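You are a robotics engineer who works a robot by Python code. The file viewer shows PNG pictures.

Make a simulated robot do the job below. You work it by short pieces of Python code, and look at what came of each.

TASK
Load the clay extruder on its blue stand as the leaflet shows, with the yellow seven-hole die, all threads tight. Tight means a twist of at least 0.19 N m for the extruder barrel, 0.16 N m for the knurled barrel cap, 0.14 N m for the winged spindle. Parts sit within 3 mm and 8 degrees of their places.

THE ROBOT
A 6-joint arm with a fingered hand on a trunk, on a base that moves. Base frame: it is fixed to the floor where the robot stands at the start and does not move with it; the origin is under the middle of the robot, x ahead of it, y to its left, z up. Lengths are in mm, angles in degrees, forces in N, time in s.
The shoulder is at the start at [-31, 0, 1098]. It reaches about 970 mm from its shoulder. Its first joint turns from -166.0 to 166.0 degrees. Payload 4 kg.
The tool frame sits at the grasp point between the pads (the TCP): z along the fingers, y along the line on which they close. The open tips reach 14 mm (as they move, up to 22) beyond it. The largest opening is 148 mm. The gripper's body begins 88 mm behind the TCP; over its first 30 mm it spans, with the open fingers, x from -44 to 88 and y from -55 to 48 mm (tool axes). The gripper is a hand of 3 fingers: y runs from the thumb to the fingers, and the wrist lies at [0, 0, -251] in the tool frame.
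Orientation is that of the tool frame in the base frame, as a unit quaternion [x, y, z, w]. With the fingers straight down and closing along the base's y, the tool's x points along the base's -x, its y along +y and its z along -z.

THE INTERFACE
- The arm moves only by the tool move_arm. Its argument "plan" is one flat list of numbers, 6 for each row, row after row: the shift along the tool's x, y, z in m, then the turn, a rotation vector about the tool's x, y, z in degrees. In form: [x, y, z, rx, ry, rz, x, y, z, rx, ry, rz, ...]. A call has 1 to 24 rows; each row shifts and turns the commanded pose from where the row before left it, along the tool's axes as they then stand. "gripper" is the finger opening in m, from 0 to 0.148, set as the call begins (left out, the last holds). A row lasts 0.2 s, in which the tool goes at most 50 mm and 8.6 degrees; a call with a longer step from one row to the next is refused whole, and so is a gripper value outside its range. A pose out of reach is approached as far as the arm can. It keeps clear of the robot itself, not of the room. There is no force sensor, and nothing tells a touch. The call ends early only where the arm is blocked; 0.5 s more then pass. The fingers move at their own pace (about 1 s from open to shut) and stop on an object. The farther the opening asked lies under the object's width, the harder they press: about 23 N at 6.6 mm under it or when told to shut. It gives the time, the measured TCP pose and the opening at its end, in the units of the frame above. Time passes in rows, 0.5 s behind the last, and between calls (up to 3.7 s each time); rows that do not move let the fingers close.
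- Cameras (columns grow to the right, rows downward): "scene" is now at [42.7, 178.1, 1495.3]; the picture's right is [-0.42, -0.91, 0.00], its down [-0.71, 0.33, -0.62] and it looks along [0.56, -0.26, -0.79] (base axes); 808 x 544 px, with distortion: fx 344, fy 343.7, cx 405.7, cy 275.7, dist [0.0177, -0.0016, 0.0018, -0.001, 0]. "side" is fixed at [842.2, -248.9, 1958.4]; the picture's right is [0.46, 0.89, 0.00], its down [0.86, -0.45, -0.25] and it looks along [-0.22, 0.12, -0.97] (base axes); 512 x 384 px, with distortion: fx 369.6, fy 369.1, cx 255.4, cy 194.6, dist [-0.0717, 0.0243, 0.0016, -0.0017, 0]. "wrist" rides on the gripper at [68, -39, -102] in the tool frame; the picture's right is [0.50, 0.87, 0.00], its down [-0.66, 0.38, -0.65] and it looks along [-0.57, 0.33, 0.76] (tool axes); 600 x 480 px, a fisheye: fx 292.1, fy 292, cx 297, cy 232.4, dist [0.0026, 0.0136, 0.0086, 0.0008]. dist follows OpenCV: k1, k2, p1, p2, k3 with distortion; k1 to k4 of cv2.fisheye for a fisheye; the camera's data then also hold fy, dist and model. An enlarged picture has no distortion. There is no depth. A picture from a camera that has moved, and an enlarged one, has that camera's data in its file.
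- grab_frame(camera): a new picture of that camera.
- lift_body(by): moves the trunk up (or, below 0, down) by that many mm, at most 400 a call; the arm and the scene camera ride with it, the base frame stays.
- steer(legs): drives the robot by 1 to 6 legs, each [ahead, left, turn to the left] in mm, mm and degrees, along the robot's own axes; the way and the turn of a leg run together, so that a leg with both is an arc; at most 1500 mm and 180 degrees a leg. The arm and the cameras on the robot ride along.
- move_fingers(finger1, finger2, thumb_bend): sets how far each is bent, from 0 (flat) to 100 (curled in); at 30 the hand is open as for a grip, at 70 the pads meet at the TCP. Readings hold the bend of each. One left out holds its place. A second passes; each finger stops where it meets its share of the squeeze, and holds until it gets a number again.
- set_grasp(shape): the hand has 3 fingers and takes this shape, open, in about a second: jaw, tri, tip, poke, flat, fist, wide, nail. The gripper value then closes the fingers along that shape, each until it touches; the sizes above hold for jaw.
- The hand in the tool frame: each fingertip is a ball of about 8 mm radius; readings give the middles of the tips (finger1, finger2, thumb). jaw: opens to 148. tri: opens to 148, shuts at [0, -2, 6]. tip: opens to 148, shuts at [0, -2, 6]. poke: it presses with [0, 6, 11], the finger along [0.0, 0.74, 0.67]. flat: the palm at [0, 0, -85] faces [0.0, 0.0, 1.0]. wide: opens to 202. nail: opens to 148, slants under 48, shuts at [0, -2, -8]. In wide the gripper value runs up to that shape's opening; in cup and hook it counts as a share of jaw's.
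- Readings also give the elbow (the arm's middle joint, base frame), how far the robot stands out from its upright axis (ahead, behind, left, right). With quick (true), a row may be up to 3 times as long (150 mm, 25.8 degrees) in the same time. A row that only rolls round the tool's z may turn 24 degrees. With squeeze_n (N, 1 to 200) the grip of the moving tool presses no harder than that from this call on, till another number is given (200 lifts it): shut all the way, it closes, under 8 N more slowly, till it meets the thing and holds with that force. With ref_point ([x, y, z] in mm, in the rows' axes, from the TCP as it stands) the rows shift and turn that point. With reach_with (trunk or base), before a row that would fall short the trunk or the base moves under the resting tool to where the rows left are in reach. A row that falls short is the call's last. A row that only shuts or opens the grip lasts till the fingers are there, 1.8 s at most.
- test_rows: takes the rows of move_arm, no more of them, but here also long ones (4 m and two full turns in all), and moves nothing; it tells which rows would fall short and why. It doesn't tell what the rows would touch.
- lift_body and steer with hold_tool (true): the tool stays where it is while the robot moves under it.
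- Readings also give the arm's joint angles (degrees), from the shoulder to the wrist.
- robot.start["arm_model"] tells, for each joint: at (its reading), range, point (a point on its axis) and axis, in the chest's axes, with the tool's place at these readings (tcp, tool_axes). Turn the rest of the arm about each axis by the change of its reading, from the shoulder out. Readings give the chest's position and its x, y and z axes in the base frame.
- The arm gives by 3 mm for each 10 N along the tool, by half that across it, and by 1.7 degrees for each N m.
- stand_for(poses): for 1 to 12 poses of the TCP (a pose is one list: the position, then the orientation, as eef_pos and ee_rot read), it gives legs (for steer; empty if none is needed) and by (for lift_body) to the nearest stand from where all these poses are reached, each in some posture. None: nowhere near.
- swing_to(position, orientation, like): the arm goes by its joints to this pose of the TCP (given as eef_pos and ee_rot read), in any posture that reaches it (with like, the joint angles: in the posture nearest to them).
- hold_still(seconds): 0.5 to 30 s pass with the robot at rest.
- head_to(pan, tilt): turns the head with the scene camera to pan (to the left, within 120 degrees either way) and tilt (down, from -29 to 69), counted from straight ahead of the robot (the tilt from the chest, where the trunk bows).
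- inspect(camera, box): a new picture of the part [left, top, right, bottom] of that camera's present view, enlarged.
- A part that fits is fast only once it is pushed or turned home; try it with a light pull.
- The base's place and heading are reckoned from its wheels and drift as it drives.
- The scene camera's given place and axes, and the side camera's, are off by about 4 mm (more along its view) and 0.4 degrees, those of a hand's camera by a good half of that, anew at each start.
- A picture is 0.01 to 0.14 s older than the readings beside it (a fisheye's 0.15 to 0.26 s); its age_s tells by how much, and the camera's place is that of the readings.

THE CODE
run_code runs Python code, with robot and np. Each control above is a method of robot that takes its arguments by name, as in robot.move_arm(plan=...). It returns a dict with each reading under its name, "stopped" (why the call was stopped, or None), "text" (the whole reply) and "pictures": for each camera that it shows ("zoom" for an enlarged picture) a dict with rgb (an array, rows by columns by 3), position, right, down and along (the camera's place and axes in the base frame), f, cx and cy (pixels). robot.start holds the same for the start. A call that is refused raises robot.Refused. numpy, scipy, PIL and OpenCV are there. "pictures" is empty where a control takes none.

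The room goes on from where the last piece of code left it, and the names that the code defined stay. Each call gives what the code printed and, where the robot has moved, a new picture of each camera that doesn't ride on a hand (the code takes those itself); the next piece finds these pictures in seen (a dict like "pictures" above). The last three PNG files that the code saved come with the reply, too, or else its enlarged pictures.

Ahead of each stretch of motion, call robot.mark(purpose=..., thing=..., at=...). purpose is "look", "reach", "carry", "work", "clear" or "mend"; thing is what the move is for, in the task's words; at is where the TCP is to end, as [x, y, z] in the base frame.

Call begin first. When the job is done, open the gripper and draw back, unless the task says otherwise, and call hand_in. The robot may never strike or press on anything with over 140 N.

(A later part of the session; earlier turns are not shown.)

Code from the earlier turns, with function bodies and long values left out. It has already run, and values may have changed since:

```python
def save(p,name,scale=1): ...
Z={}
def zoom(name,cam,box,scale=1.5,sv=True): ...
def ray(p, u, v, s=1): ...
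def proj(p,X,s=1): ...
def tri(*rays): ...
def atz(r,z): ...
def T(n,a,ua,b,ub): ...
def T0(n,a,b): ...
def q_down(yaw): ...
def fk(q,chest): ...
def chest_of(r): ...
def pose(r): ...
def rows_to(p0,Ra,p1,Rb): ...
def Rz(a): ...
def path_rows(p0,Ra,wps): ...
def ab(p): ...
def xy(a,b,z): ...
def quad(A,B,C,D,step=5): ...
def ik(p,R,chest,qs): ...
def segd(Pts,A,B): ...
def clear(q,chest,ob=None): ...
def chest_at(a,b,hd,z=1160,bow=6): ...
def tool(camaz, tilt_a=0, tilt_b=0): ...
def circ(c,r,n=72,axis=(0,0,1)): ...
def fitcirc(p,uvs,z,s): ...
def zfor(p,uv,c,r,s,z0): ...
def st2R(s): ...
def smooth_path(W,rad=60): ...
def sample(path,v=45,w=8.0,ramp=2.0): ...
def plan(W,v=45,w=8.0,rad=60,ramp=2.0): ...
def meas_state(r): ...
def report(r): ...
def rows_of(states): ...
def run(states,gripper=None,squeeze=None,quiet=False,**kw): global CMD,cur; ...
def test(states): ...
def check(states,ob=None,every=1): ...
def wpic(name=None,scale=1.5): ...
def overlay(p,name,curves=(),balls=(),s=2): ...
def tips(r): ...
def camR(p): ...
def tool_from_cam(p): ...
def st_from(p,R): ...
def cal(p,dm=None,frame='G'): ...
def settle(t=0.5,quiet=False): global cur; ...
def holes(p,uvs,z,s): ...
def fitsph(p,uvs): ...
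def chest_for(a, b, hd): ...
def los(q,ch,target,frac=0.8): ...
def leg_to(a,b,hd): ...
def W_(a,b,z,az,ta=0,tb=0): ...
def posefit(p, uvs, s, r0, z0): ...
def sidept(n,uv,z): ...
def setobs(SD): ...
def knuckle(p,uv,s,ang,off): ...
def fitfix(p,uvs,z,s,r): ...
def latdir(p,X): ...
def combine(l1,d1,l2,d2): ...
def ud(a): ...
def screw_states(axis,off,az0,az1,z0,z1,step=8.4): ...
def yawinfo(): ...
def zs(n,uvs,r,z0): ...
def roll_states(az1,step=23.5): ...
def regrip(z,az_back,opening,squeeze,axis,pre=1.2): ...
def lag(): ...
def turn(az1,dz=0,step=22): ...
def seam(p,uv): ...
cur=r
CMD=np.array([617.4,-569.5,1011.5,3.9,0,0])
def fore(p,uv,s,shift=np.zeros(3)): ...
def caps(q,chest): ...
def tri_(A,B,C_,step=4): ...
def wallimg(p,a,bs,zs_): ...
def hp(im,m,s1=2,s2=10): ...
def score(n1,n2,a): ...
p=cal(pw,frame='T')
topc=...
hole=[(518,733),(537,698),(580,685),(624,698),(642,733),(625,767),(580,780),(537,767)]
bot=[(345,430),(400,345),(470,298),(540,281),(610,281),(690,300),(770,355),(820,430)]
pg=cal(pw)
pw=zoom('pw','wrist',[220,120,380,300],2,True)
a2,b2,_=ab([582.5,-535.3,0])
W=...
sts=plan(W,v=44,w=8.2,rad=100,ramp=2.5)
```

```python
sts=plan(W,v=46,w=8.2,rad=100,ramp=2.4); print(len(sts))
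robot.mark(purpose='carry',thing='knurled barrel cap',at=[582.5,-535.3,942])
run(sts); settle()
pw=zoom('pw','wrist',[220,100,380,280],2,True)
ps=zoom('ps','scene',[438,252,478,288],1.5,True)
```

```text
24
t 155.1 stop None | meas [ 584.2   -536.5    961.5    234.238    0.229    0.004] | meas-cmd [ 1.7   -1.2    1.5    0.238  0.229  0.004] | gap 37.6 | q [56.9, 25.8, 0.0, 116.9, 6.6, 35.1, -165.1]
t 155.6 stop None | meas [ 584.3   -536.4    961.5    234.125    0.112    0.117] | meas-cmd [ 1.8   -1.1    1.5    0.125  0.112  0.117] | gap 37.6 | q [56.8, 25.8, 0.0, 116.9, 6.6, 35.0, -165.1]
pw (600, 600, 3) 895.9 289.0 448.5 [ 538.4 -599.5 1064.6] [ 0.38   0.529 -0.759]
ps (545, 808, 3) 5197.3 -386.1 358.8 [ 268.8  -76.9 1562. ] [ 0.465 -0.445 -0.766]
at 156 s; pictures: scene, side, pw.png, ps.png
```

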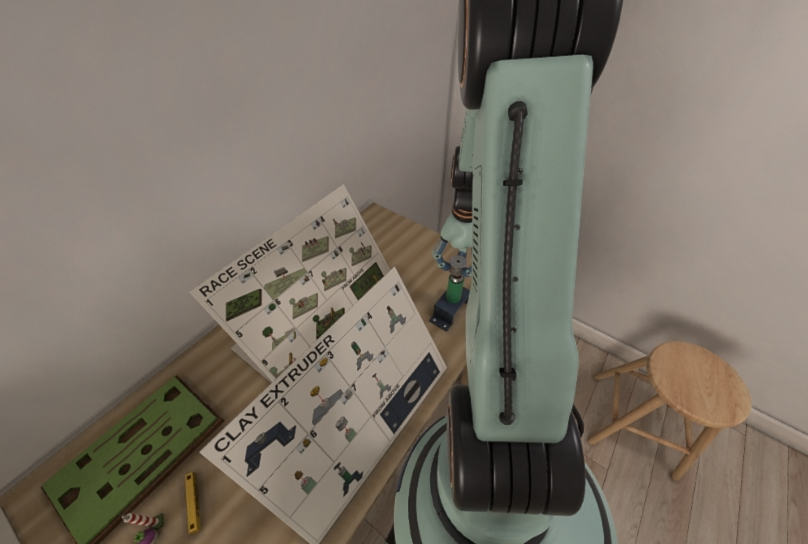

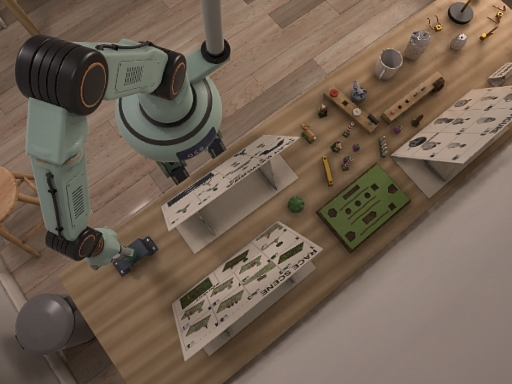

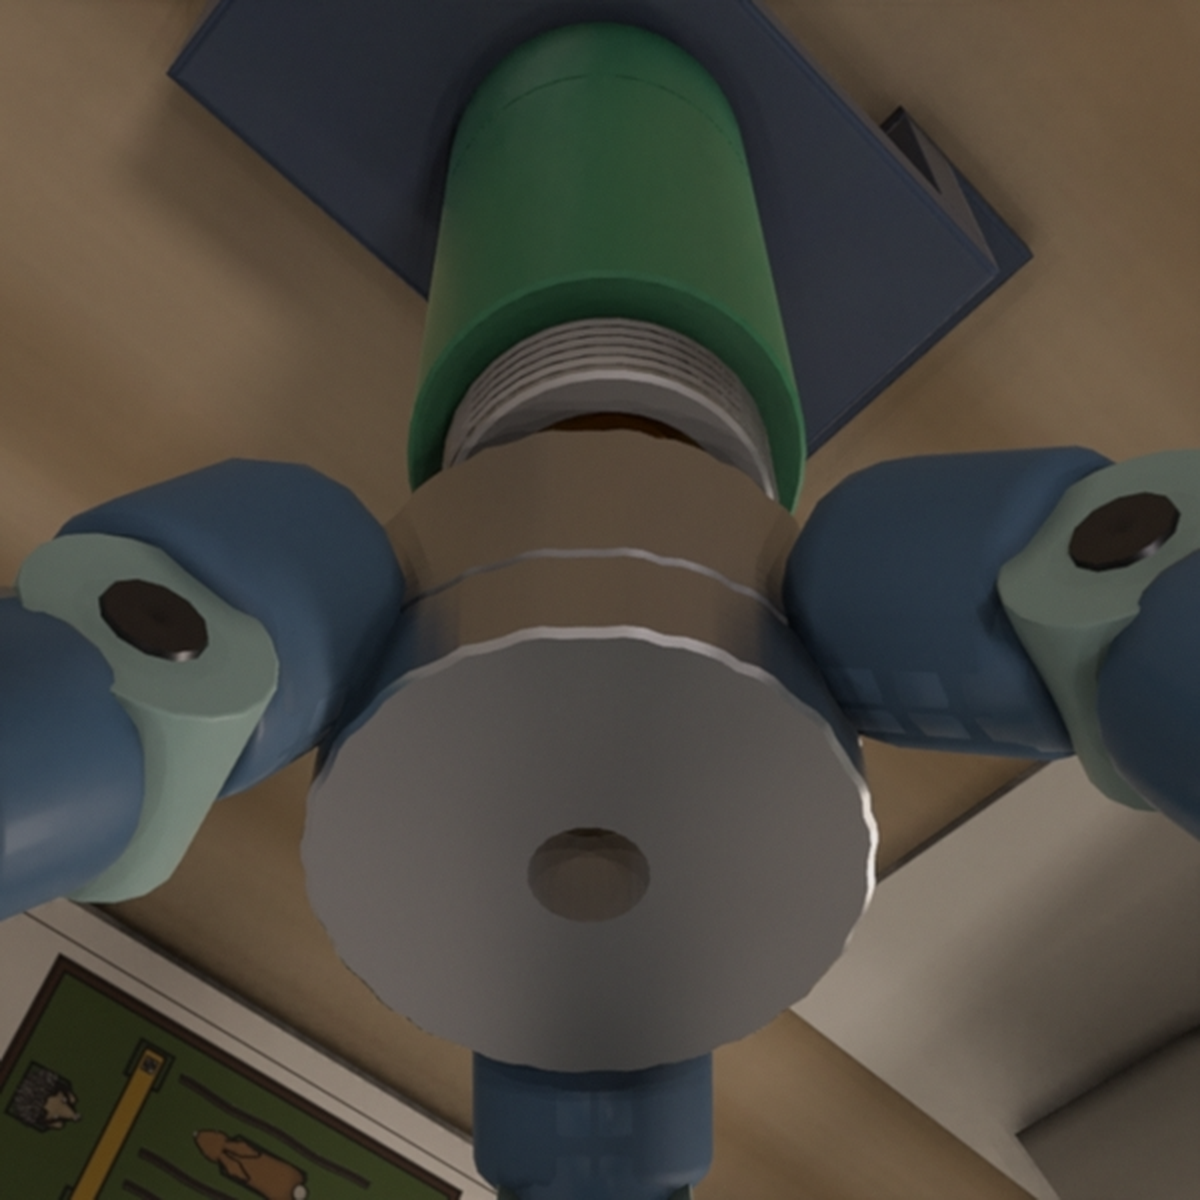

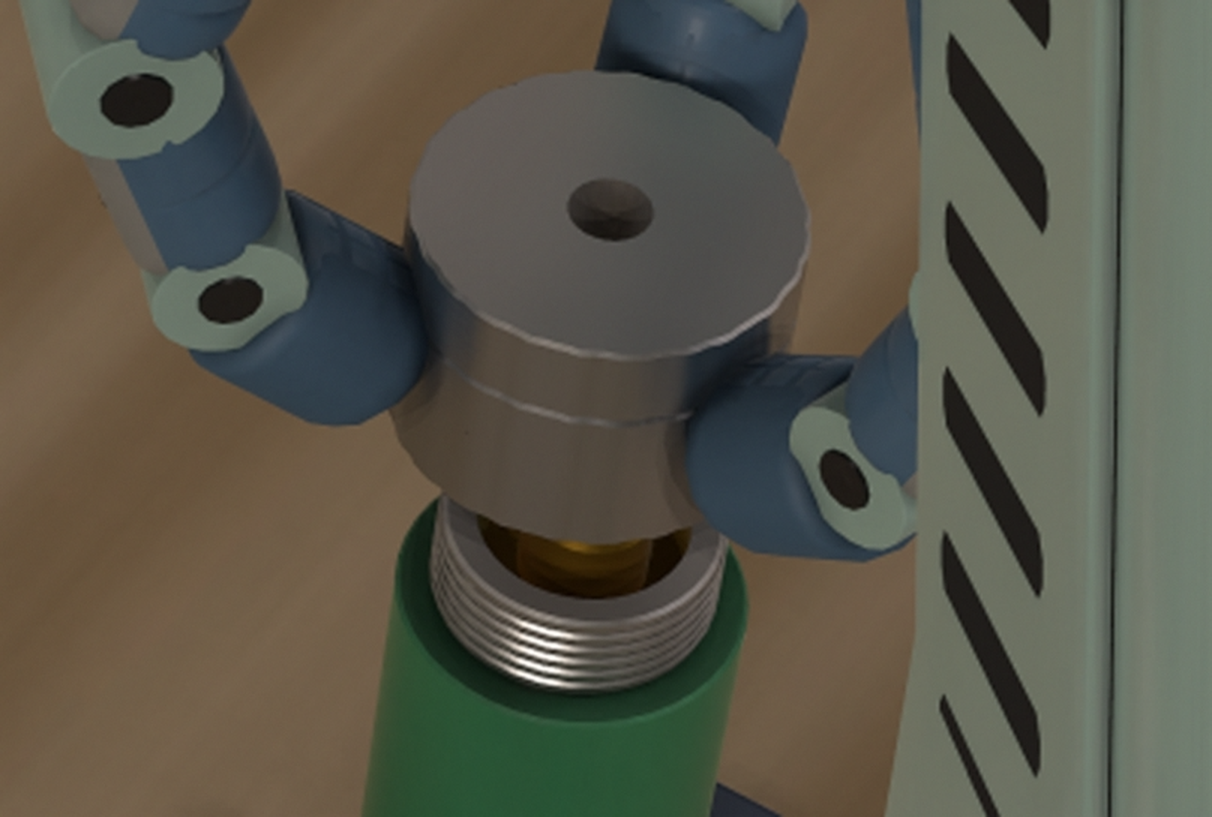

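```python
p=cal(pw); pt=cal(pw,frame='T'); G=st_from(*tool_from_cam(pw)); print(G)
topc=[(302,850),(330,755),(400,682),(500,638),(590,626),(680,636),(780,682),(850,760),(879,848),(850,945),(775,1020),(670,1064),(590,1072),(500,1060),(410,1020),(335,950)]
hole=[(528,874),(546,840),(589,827),(632,840),(650,874),(633,908),(589,922),(546,908)]
bot=[(388,522),(420,487),(470,455),(530,435),(595,428),(660,435),(725,460),(790,510)]
for z in (-8,-7,-6): print(z,fitcirc(pt,topc,z,2),fitcirc(pt,hole,z,2))
for z in (21,22,23): print('bottom',z,fitcirc(pt,bot,z,2),fitfix(pt,bot,z,2,20.15))
sh=[(407,465),(418,395),(460,330),(530,283),(605,270),(680,283),(750,330),(792,395),(806,455)]
print('shoulder',fitcirc(p,sh,910.5,2))
zb=G[2]-22; zt=G[2]+7
cb=fitfix(p,bot,zb,2,20.15)[0]; ct=fitcirc(p,hole,zt,2)[0][:2]; print('cap bottom',cb,'top',ct)
shc=fitcirc(p,sh,910.5,2)[0][:2]
# scene
holeS=[(567,209),(580,187),(610,179),(640,188),(654,211),(641,233),(611,241),(580,232)]
topS=[(408,205),(430,135),(490,90),(590,71),(690,85),(770,140),(809,225),(785,295),(720,343),(620,359),(520,340),(445,288)]
botS=[(391,418),(410,460),(450,497),(520,528),(595,542),(660,538),(700,525)]
shS=[(397,565),(405,625),(445,678),(510,712),(590,722),(665,708),(725,665),(748,605)]
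print('S top',fitcirc(ps,holeS,zt,1.5),fitcirc(ps,topS,zt,1.5),'bot',fitfix(ps,botS,zb,1.5,20.15),'sh',fitcirc(ps,shS,910.5,1.5))
bS=np.array([573.02,-540.55])
lW=latdir(p,shc); lS=latdir(ps,bS)
print('shift for bottom',combine(lW,shc-cb,lS,bS-fitfix(ps,botS,zb,1.5,20.15)[0]))
print('shift for top',combine(lW,shc-ct,lS,bS-fitcirc(ps,holeS,zt,1.5)[0][:2]))
```

```text
[ 583.939 -536.076  962.201  234.235    0.258    0.151]
-8 (array([ 0.137, -0.71 , 20.231]), np.float64(0.31393173124437723)) (array([-0.156, -0.655,  4.365]), np.float64(0.06767466662106614))
-7 (array([-0.588, -0.281, 20.44 ]), np.float64(0.3171798624584916)) (array([-0.885, -0.226,  4.41 ]), np.float64(0.06837487091729333))
-6 (array([-1.313,  0.148, 20.649]), np.float64(0.3204279908876586)) (array([-1.613,  0.203,  4.455]), np.float64(0.06907507524217404))
bottom 21 (array([-0.457, -0.008, 20.408]), np.float64(0.06323654181338512)) (array([-0.207, -0.171]), np.float64(0.1))
bottom 22 (array([-1.019,  0.327, 20.57 ]), np.float64(0.0637398205713886)) (array([-0.612,  0.062]), np.float64(0.14))
bottom 23 (array([-1.582,  0.662, 20.732]), np.float64(0.06424309891402658)) (array([-1.016,  0.295]), np.float64(0.19))
shoulder (array([ 582.284, -536.35 ,   18.926]), np.float64(0.2315452408981571))
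cap bottom [ 584.416 -535.816] top [ 584.863 -535.898]
S top (array([ 576.055, -540.249,    4.413]), np.float64(0.17751598227554322)) (array([ 576.006, -539.842,   20.427]), np.float64(0.4275381235344078)) bot (array([ 575.669, -539.987]), np.float64(0.55)) sh (array([ 573.196, -540.705,   19.054]), np.float64(0.334888159458707))
shift for bottom [-2.403 -0.938]
shift for top [-2.76  -0.721]
at 156 s; pictures: none, as the robot has not moved
```

```python
run([[581.2,-535.7,957,234,0,0],[580.4,-536.0,951.5,234,0,0],[580.4,-536.0,947,234,0,0],[580.4,-536.0,946,234,0,0]]); settle()
pw=zoom('pw','wrist',[220,100,380,280],2,True)
ps=zoom('ps','scene',[438,252,478,288],1.5,True)
```

```text
t 156.8 stop None | meas [ 581.4   -536.7    948.5    234.125    0.112    0.117] | meas-cmd [ 1.    -0.7    2.5    0.125  0.112  0.117] | gap 37.6 | q [57.0, 27.3, 0.0, 117.4, 6.9, 33.0, -165.7]
t 157.3 stop None | meas [ 581.4   -536.8    948.4    234.125    0.112    0.117] | meas-cmd [ 1.    -0.8    2.4    0.125  0.112  0.117] | gap 37.6 | q [57.0, 27.3, 0.0, 117.4, 6.9, 32.9, -165.7]
pw (600, 600, 3) 895.9 289.0 448.5 [ 535.4 -600.5 1048.1] [ 0.382  0.528 -0.758]
ps (545, 808, 3) 5197.3 -386.1 358.8 [ 268.8  -76.9 1562. ] [ 0.465 -0.445 -0.766]
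at 157 s; pictures: scene, side, pw.png, ps.png
```

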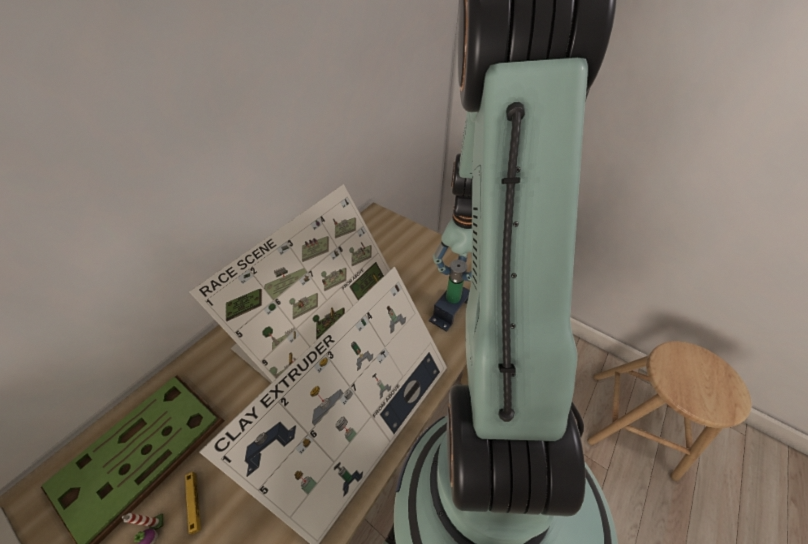

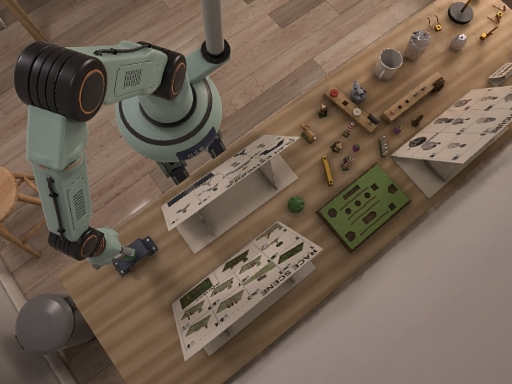

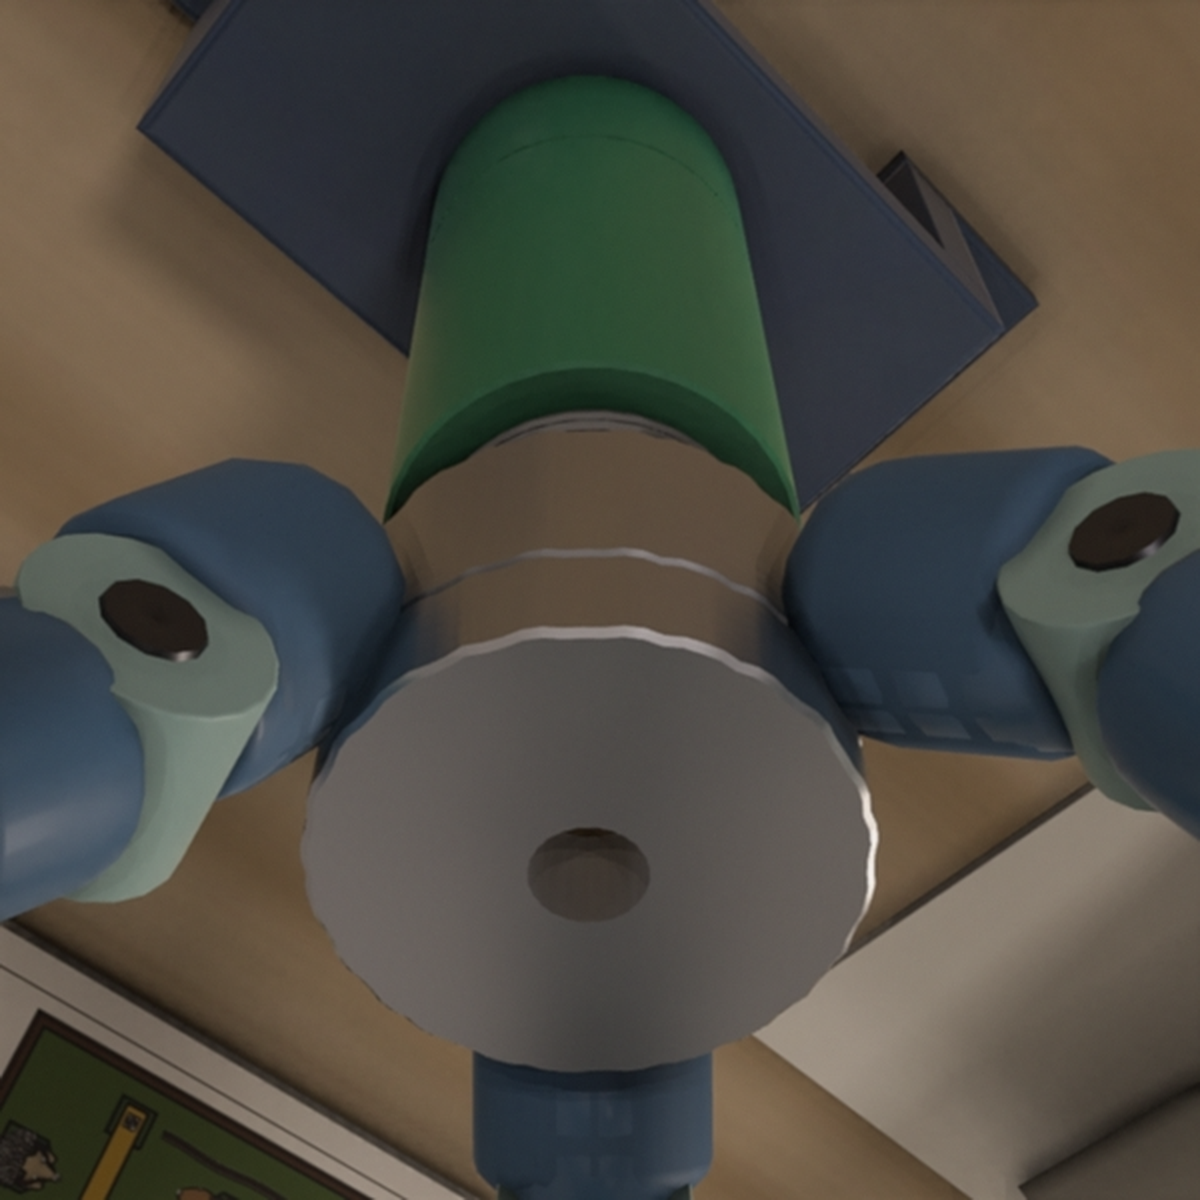

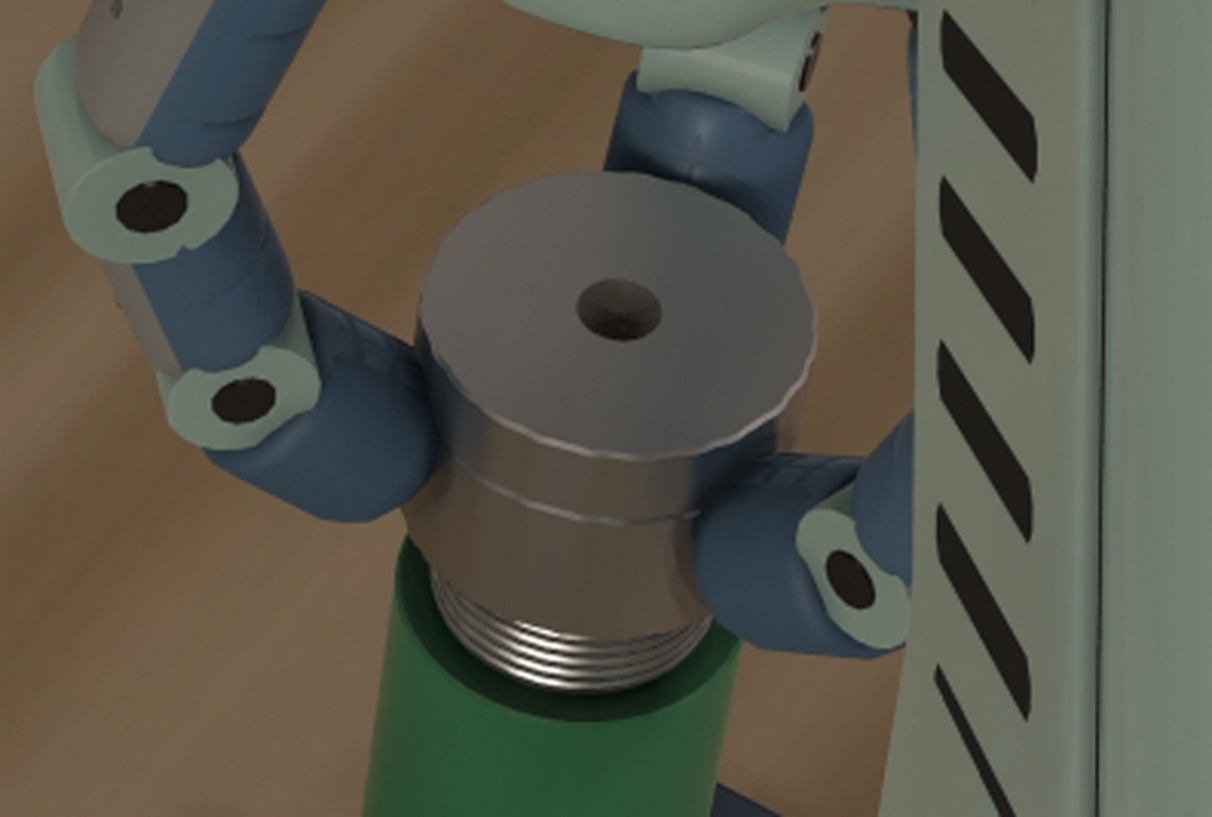

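```python
p=cal(pw); G=st_from(*tool_from_cam(pw)); print(G)
sh=[(385,518),(410,455),(455,405),(520,370),(590,358),(660,368),(725,403),(772,453),(799,515)]
print(fitcirc(p,sh,910.5,2)); shc=fitfix(p,sh,910.5,2,18.95)[0]
holeS=[(577,309),(590,287),(619,278),(649,288),(662,311),(650,333),(620,341),(590,332)]
botS=[(403,515),(420,558),(460,597),(530,628),(600,641),(670,637),(710,622)]
for zz in (945.5,947,948.4):
    zb=zz-21.3; zt=zz+7.7
    cb=fitfix(p,bot,zb,2,20.15)[0]; ct=fitcirc(p,hole,zt,2)[0][:2]
    sb=fitfix(ps,botS,zb,1.5,20.15)[0]; st=fitcirc(ps,holeS,zt,1.5)[0][:2]
    print(zz,'W',shc-cb,shc-ct,'S',bS-sb,bS-st,'=> bottom',combine(lW,shc-cb,lS,bS-sb),'top',combine(lW,shc-ct,lS,bS-st))
```

```text
[ 581.218 -537.108  945.806  234.112    0.173    0.13 ]
(array([ 581.   , -537.808,   18.441]), np.float64(0.12545004187022712))
945.5 W [-0.235 -0.293] [-0.568 -0.076] S [-0.557  1.217] [-1.409  2.137] => bottom [0.103 0.211] top [-0.259  0.385]
947 W [0.172 0.269] [0.16  0.951] S [0.138 0.178] [-0.656  0.989] => bottom [0.125 0.198] top [-0.24   0.355]
948.4 W [0.552 0.794] [0.839 1.909] S [ 0.787 -0.792] [ 0.047 -0.082] => bottom [0.145 0.187] top [-0.222  0.327]
at 157 s; pictures: none, as the robot has not moved
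```

```python
run([[580.5,-535.9,943.5,234,0,0],[580.5,-535.9,941,234,0,0],[580.5,-535.9,939,234,0,0]])
pw=zoom('pw','wrist',[220,100,380,280],2,True)
ps=zoom('ps','scene',[438,252,478,288],1.5,True)
```

```text
t 158.3 stop None | meas [ 581.6   -536.3    939.1    234.125    0.112    0.117] | meas-cmd [ 1.1   -0.4    0.1    0.125  0.112  0.117] | gap 37.6 | q [57.0, 28.2, 0.0, 117.6, 7.1, 31.9, -165.9]
pw (600, 600, 3) 895.9 289.0 448.5 [ 534.3 -600.9 1041.4] [ 0.381  0.53  -0.758]
ps (545, 808, 3) 5197.3 -386.1 358.8 [ 268.8  -76.9 1562. ] [ 0.465 -0.445 -0.766]
at 158 s; pictures: scene, side, pw.png, ps.png
```

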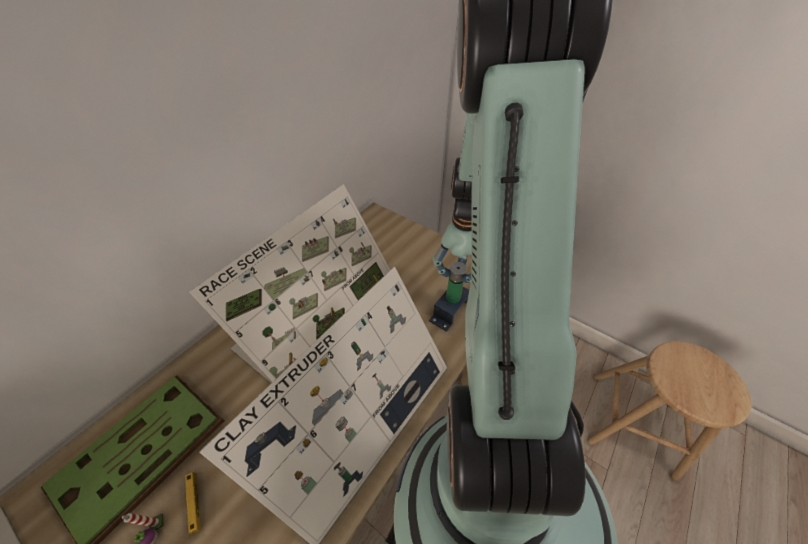

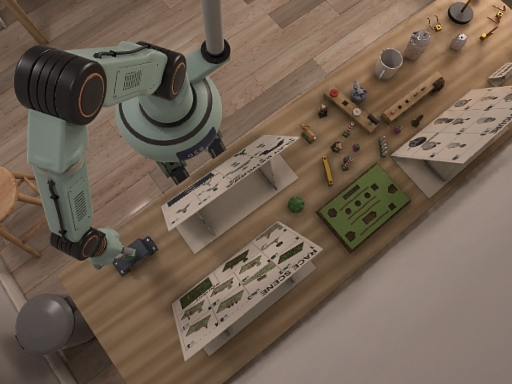

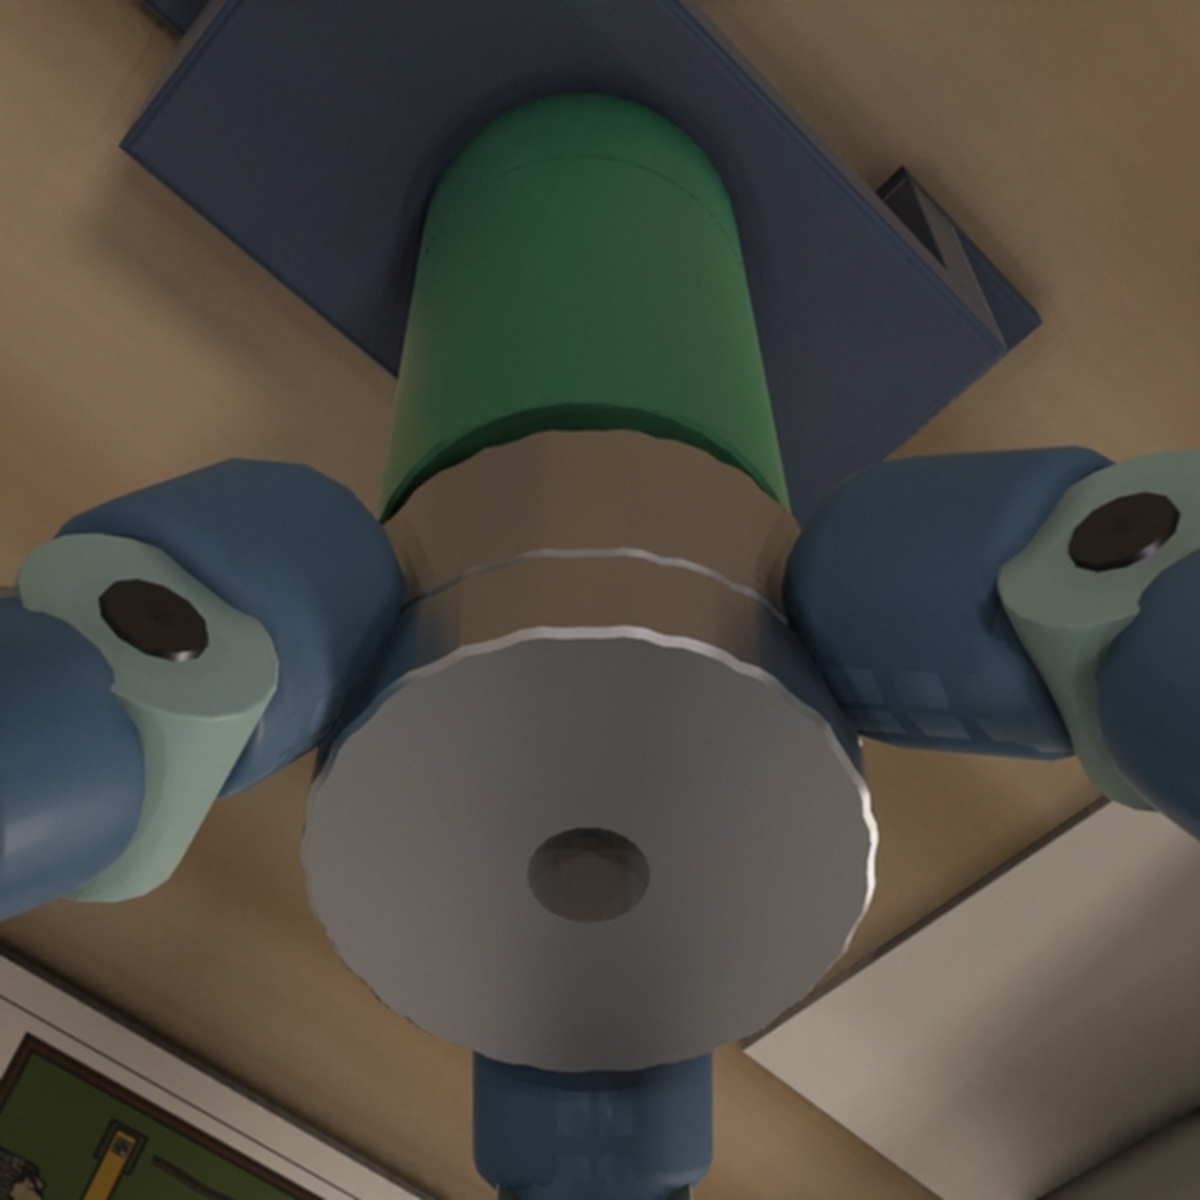

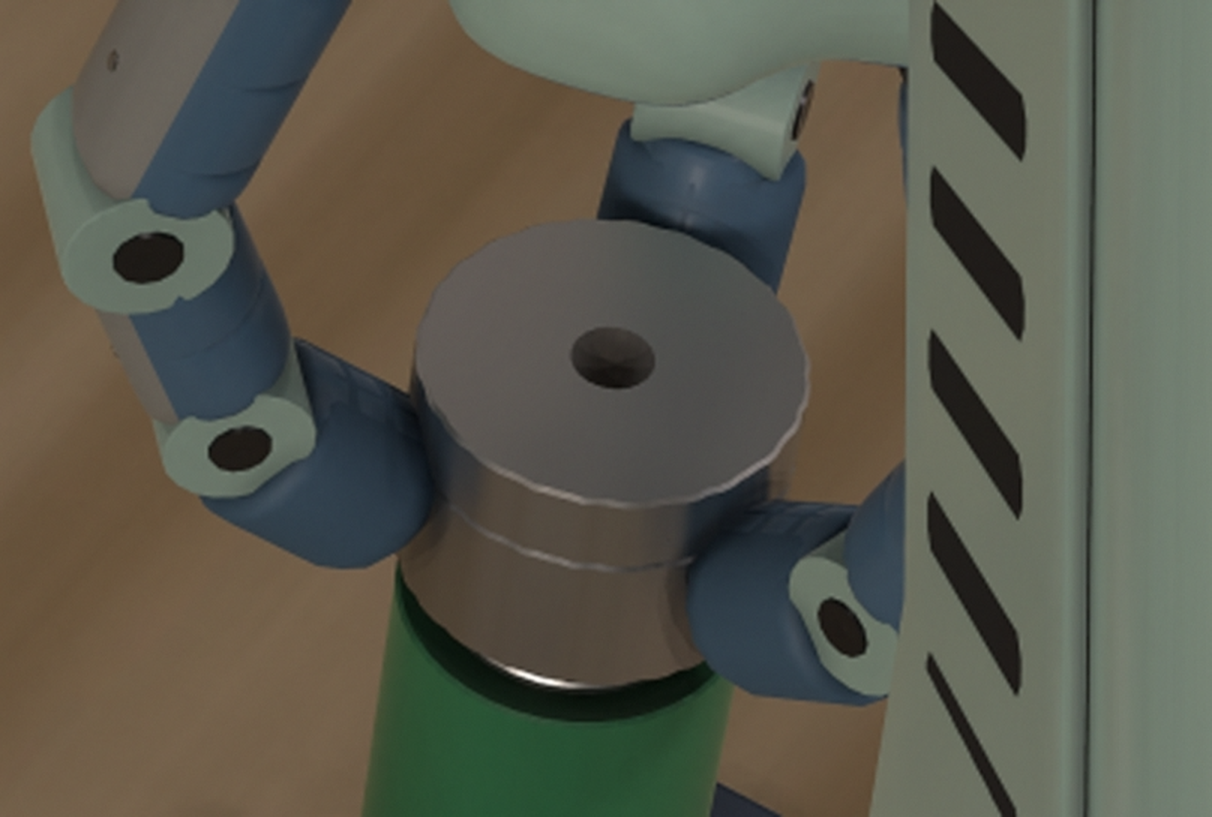

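```python
run([[580.9,-536.2,937,234,0,0],[580.9,-536.2,935.5,234,0,0]])
print(st_from(*tool_from_cam(wpic())))
pw=zoom('pw','wrist',[220,100,380,280],2,True)
ps=zoom('ps','scene',[438,252,478,288],1.5,True)
```

```text
t 158.7 stop None | meas [ 580.4   -536.8    938.9    234.238    0.112    0.117] | meas-cmd [-0.5   -0.6    3.4    0.238  0.112  0.117] | gap 37.6 | q [56.9, 28.4, 0.0, 117.7, 7.2, 31.6, -166.0]
[ 580.072 -536.158  937.516  234.14     0.178    0.113]
pw (600, 600, 3) 895.9 289.0 448.5 [ 534.3 -599.6 1039.8] [ 0.382  0.529 -0.758]
ps (545, 808, 3) 5197.3 -386.1 358.8 [ 268.8  -76.8 1562. ] [ 0.465 -0.445 -0.766]
at 159 s; pictures: scene, side, pw.png, ps.png
```

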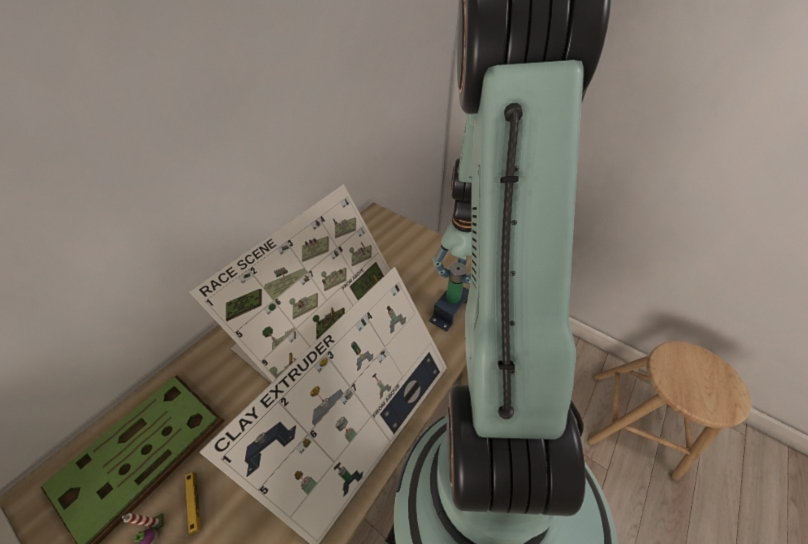

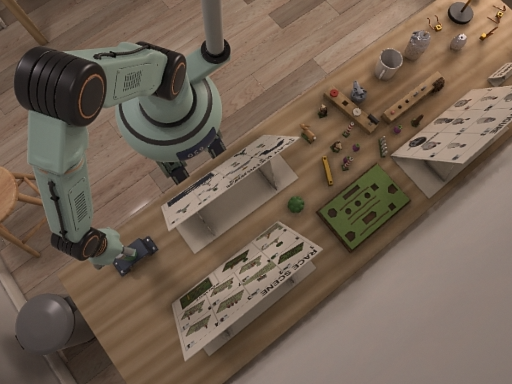

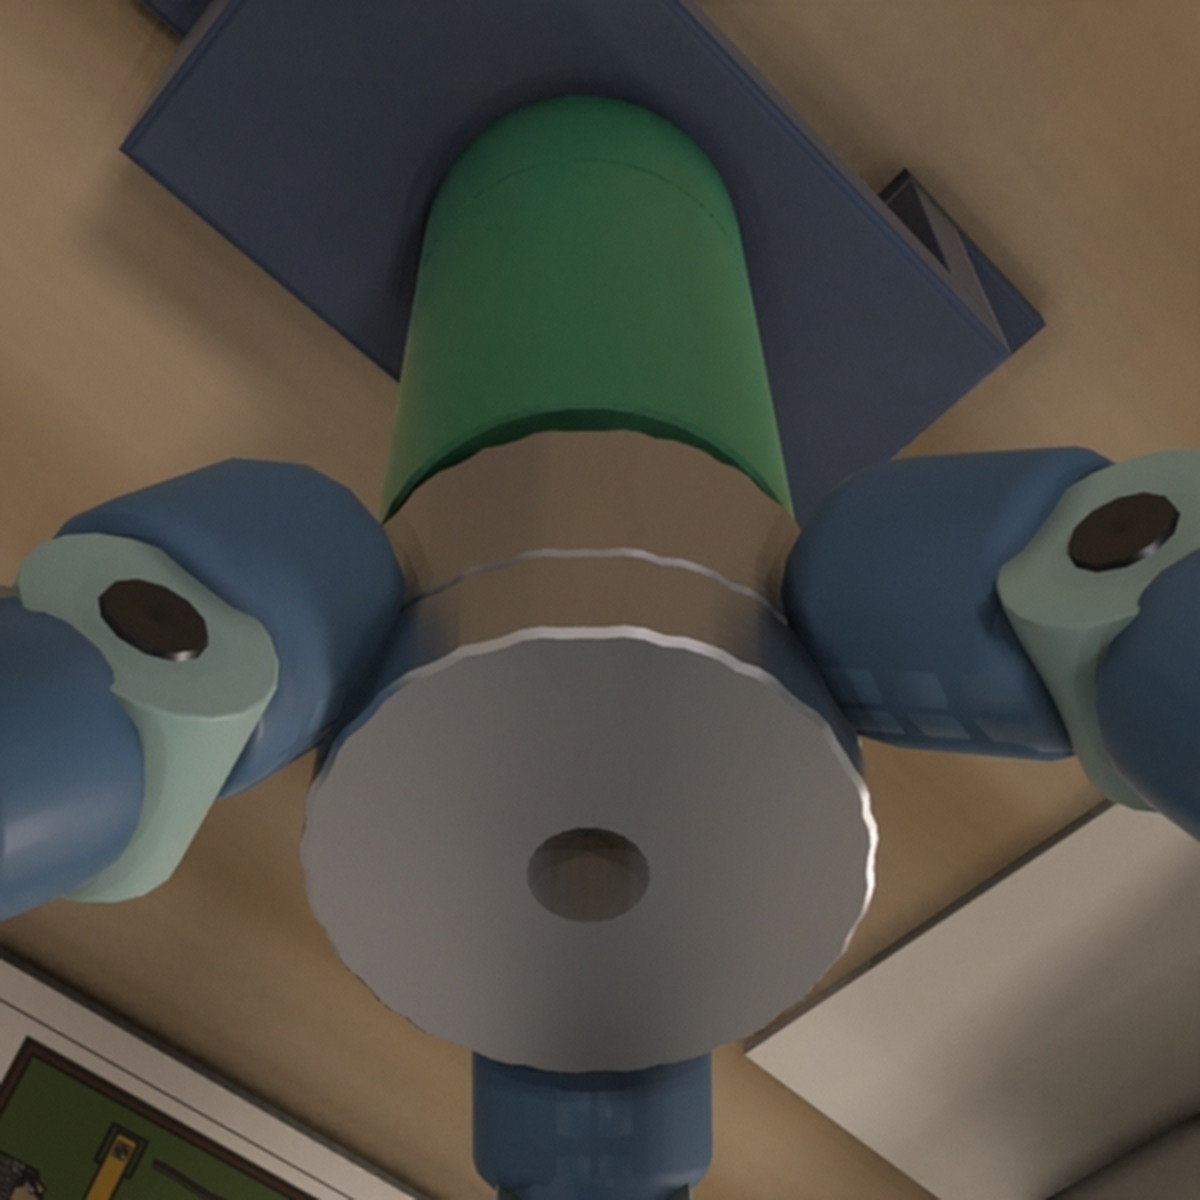

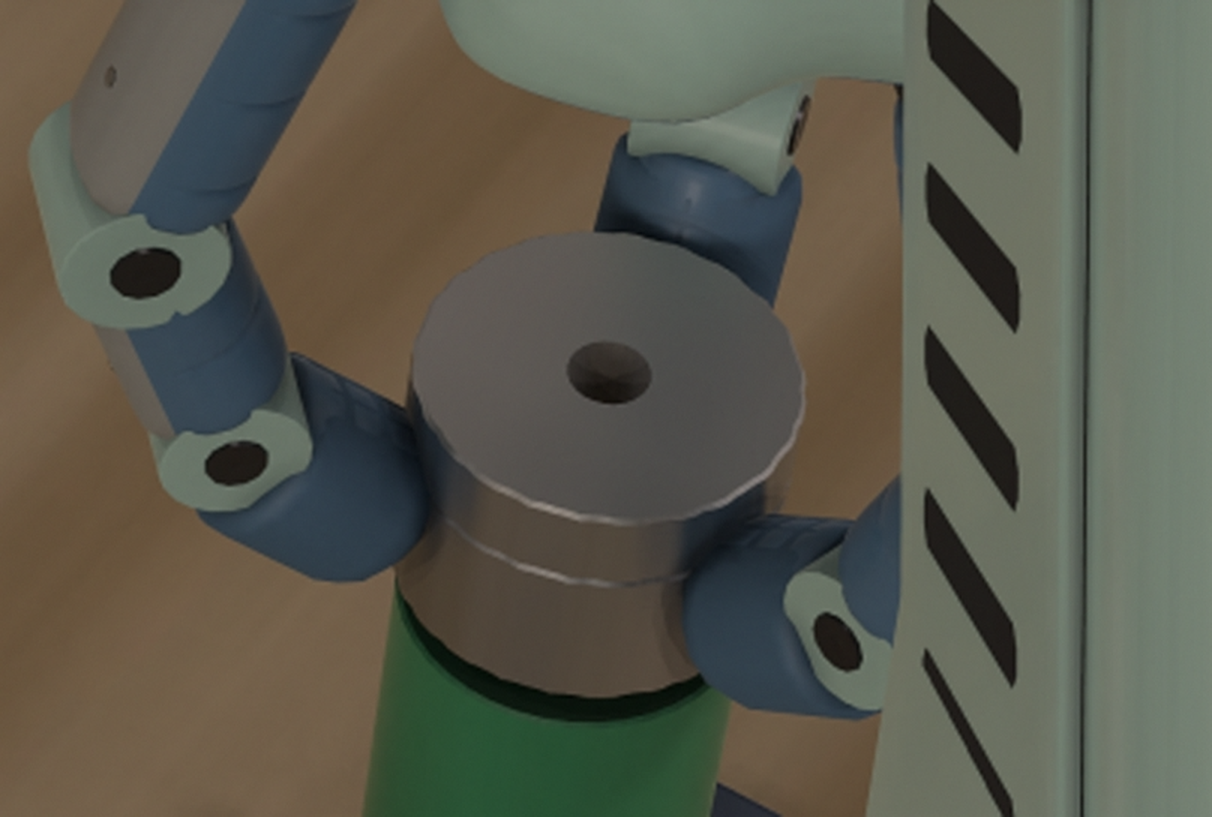

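```python
robot.mark(purpose='work',thing='knurled barrel cap',at=[580.9,-536.2,931])
def capz(name='ps'):
    p=Z[name]=robot.inspect(camera='scene',box=[438,252,478,288])['pictures']['zoom']; return p
for az,dz in ((124,-1.0),(4,-0.7)):
    l=turn(az,dz,step=19)
    if l>0.4: break
pw=zoom('pw','wrist',[220,100,380,280],2,True)
ps=zoom('ps','scene',[438,252,478,288],1.5,True)
```

```text
t 160.6 stop None | meas [ 582.8   -536.6    937.6    124.296    0.025    0.16 ] | meas-cmd [ 1.9   -0.4    3.1    0.296  0.025  0.16 ] | gap 37.7 | q [56.9, 28.5, 0.0, 117.7, 7.4, 31.3, -56.2]
   yaw lag cam 0.20 read 0.30
t 162.4 stop None | meas [ 581.8   -536.5    936.5      4.122    0.035    0.361] | meas-cmd [ 0.9   -0.3    2.7    0.122  0.035  0.361] | gap 38.3 | q [56.8, 28.6, 0.0, 117.7, 7.2, 31.0, 64.1]
   yaw lag cam 0.18 read 0.12
pw (600, 600, 3) 895.9 289.0 448.5 [ 660.3 -530.6 1039.6] [-0.65  -0.053 -0.758]
ps (545, 808, 3) 5197.3 -386.1 358.8 [ 269.2  -76.7 1561.9] [ 0.465 -0.445 -0.766]
at 162 s; pictures: scene, side, pw.png, ps.png
```

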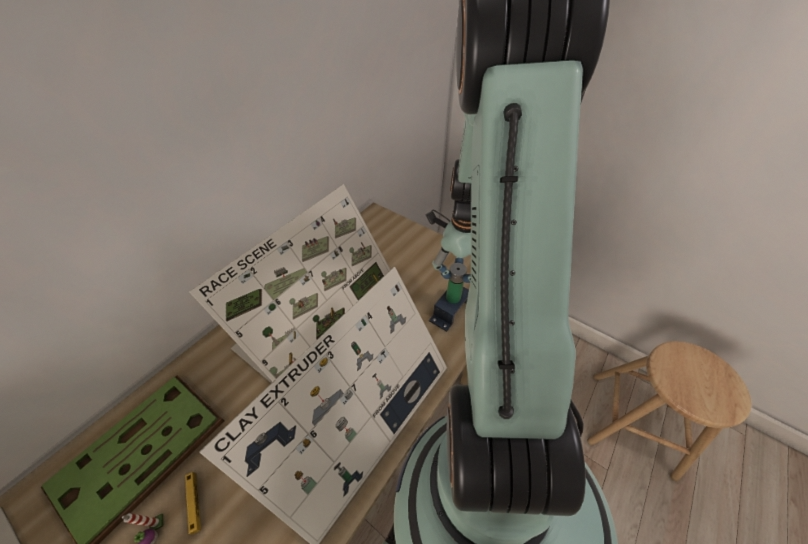

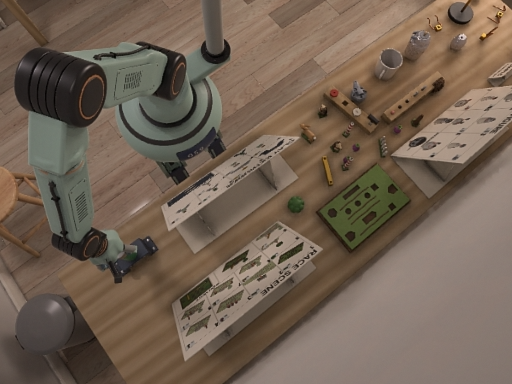

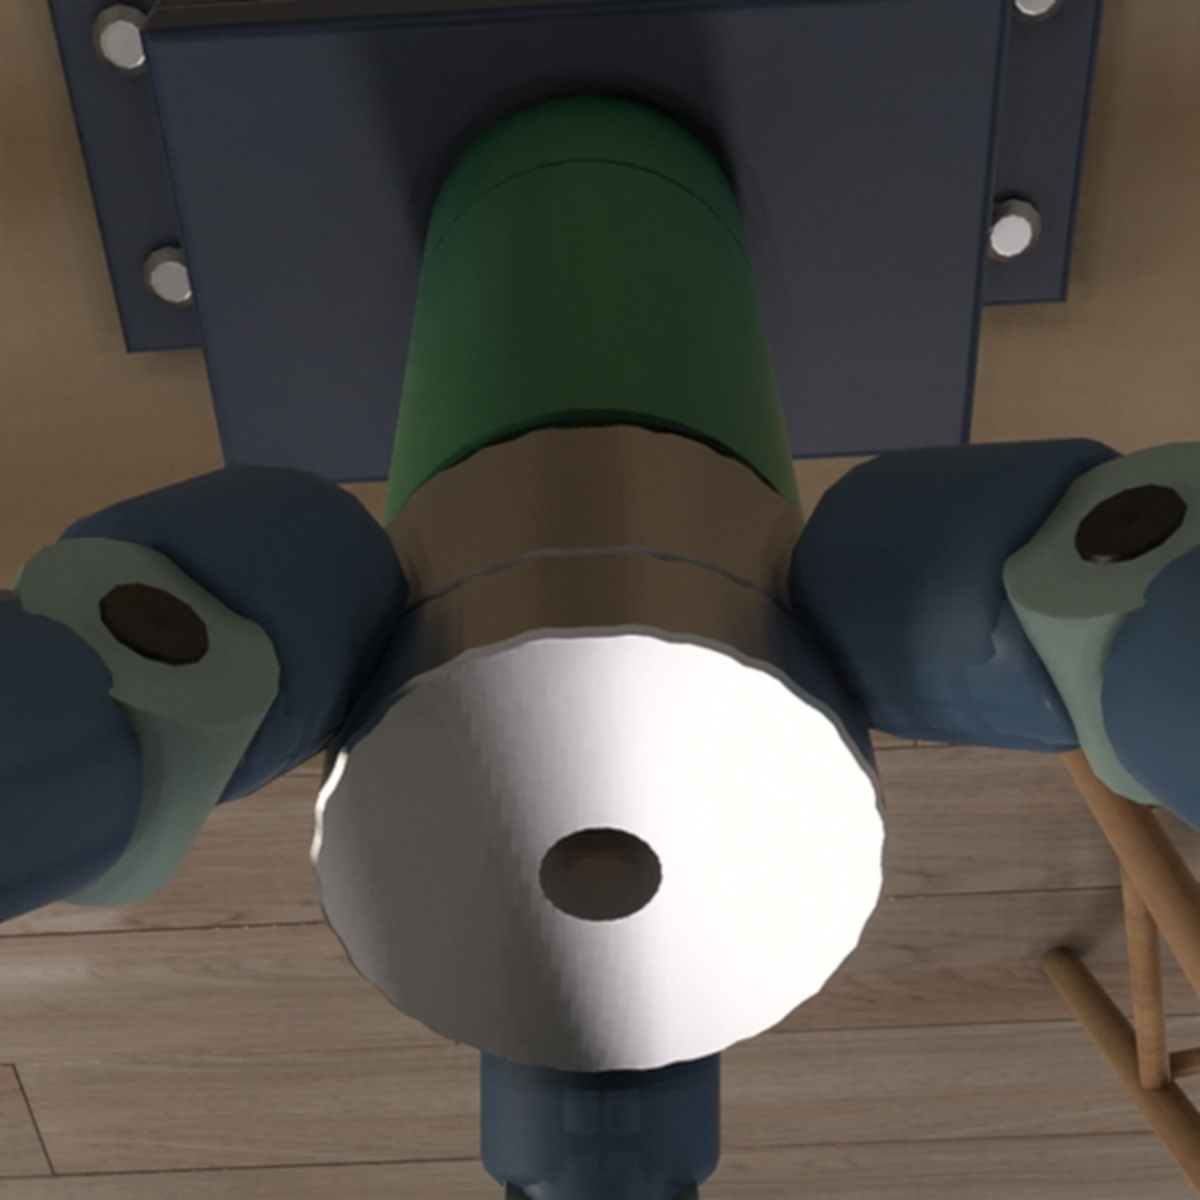

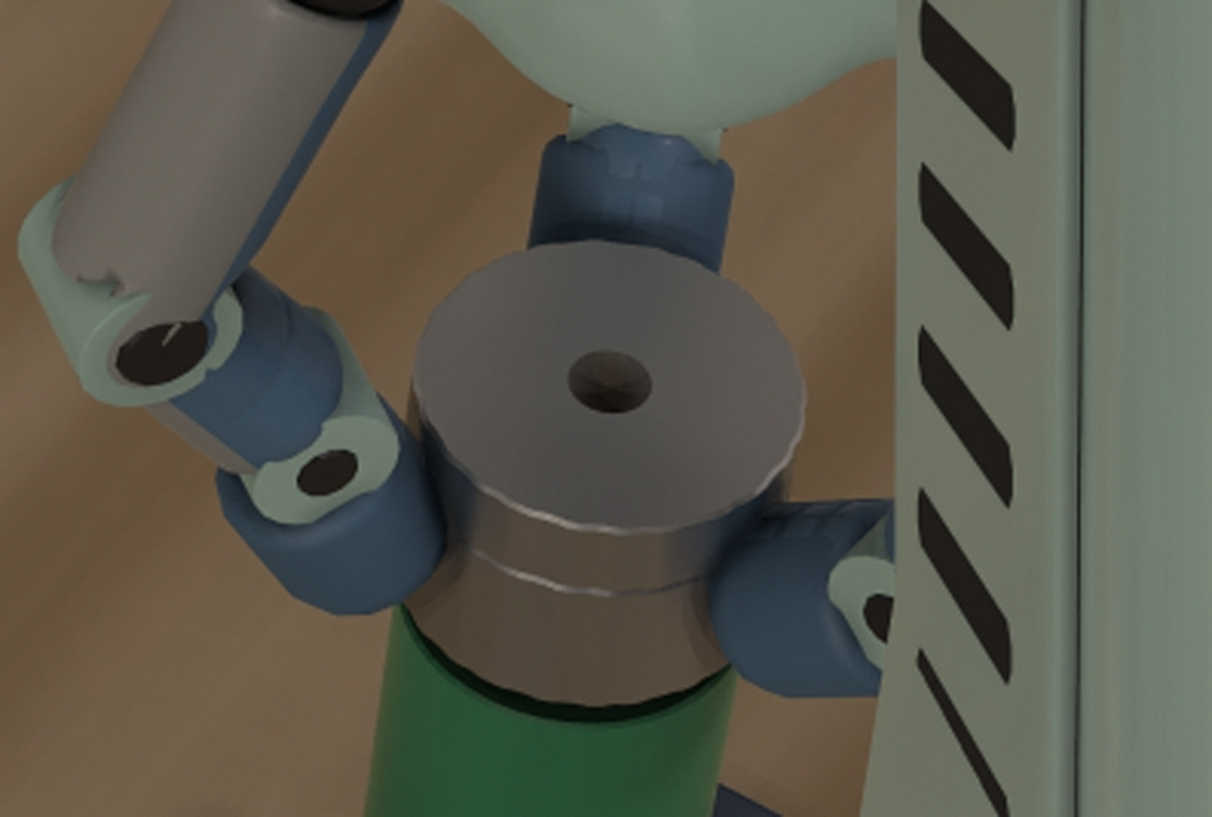

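```python
l=turn(-98,-0.3,step=21)
SAX=[581.0,-536.3]
regrip(934.6,234,49,15,SAX)
run([CMD],gripper=0,squeeze=15)
for az,dz in ((124,-0.7),(4,-0.7)):
    l=turn(az,dz,step=22)
    if l>0.45: break
pw=zoom('pw','wrist',[220,100,380,280],2,True)
ps=zoom('ps','scene',[438,252,478,288],1.5,True)
```

```text
t 164.4 stop None | meas [ 581.9   -536.3    935.6    -97.895   -0.03     0.111] | meas-cmd [ 1.    -0.1    2.1    0.105 -0.03   0.111] | gap 38.2 | q [57.0, 28.7, 0.0, 117.8, 7.6, 31.2, 165.7]
   yaw lag cam 0.05 read 0.10
t 168.1 stop None | meas [ 582.2   -535.8    935.3    234.374    0.112    0.117] | meas-cmd [1.2   0.5   0.7   0.374 0.112 0.117] | gap 50.9 | q [56.9, 28.7, 0.0, 117.7, 7.3, 31.2, -166.2]
t 169.2 stop None | meas [ 581.4   -536.     936.1    233.901   -0.002    0.115] | meas-cmd [ 0.4    0.3    1.5   -0.099 -0.002  0.115] | gap 38.1 | q [56.9, 28.7, 0.0, 117.8, 7.3, 31.1, -165.8]
t 170.9 stop None | meas [ 580.8  -537.3   934.4   123.81    0.      0.  ] | meas-cmd [-0.2  -1.    0.5  -0.19  0.    0.  ] | gap 37.3 | q [56.8, 28.9, 0.0, 117.7, 7.2, 31.1, -55.5]
   yaw lag cam -0.18 read -0.19
t 172.7 stop None | meas [ 581.7   -537.6    933.6      3.873   -0.151   -0.058] | meas-cmd [ 0.7   -1.3    0.4   -0.127 -0.151 -0.058] | gap 37.2 | q [57.0, 29.0, 0.0, 117.5, 7.8, 31.2, 63.7]
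   yaw lag cam -0.06 read -0.13
pw (600, 600, 3) 895.9 289.0 448.5 [ 659.3 -533.  1035.6] [-0.652 -0.044 -0.757]
ps (545, 808, 3) 5197.3 -386.1 358.8 [ 269.4  -77.  1561.9] [ 0.465 -0.445 -0.766]
at 173 s; pictures: scene, side, pw.png, ps.png
```

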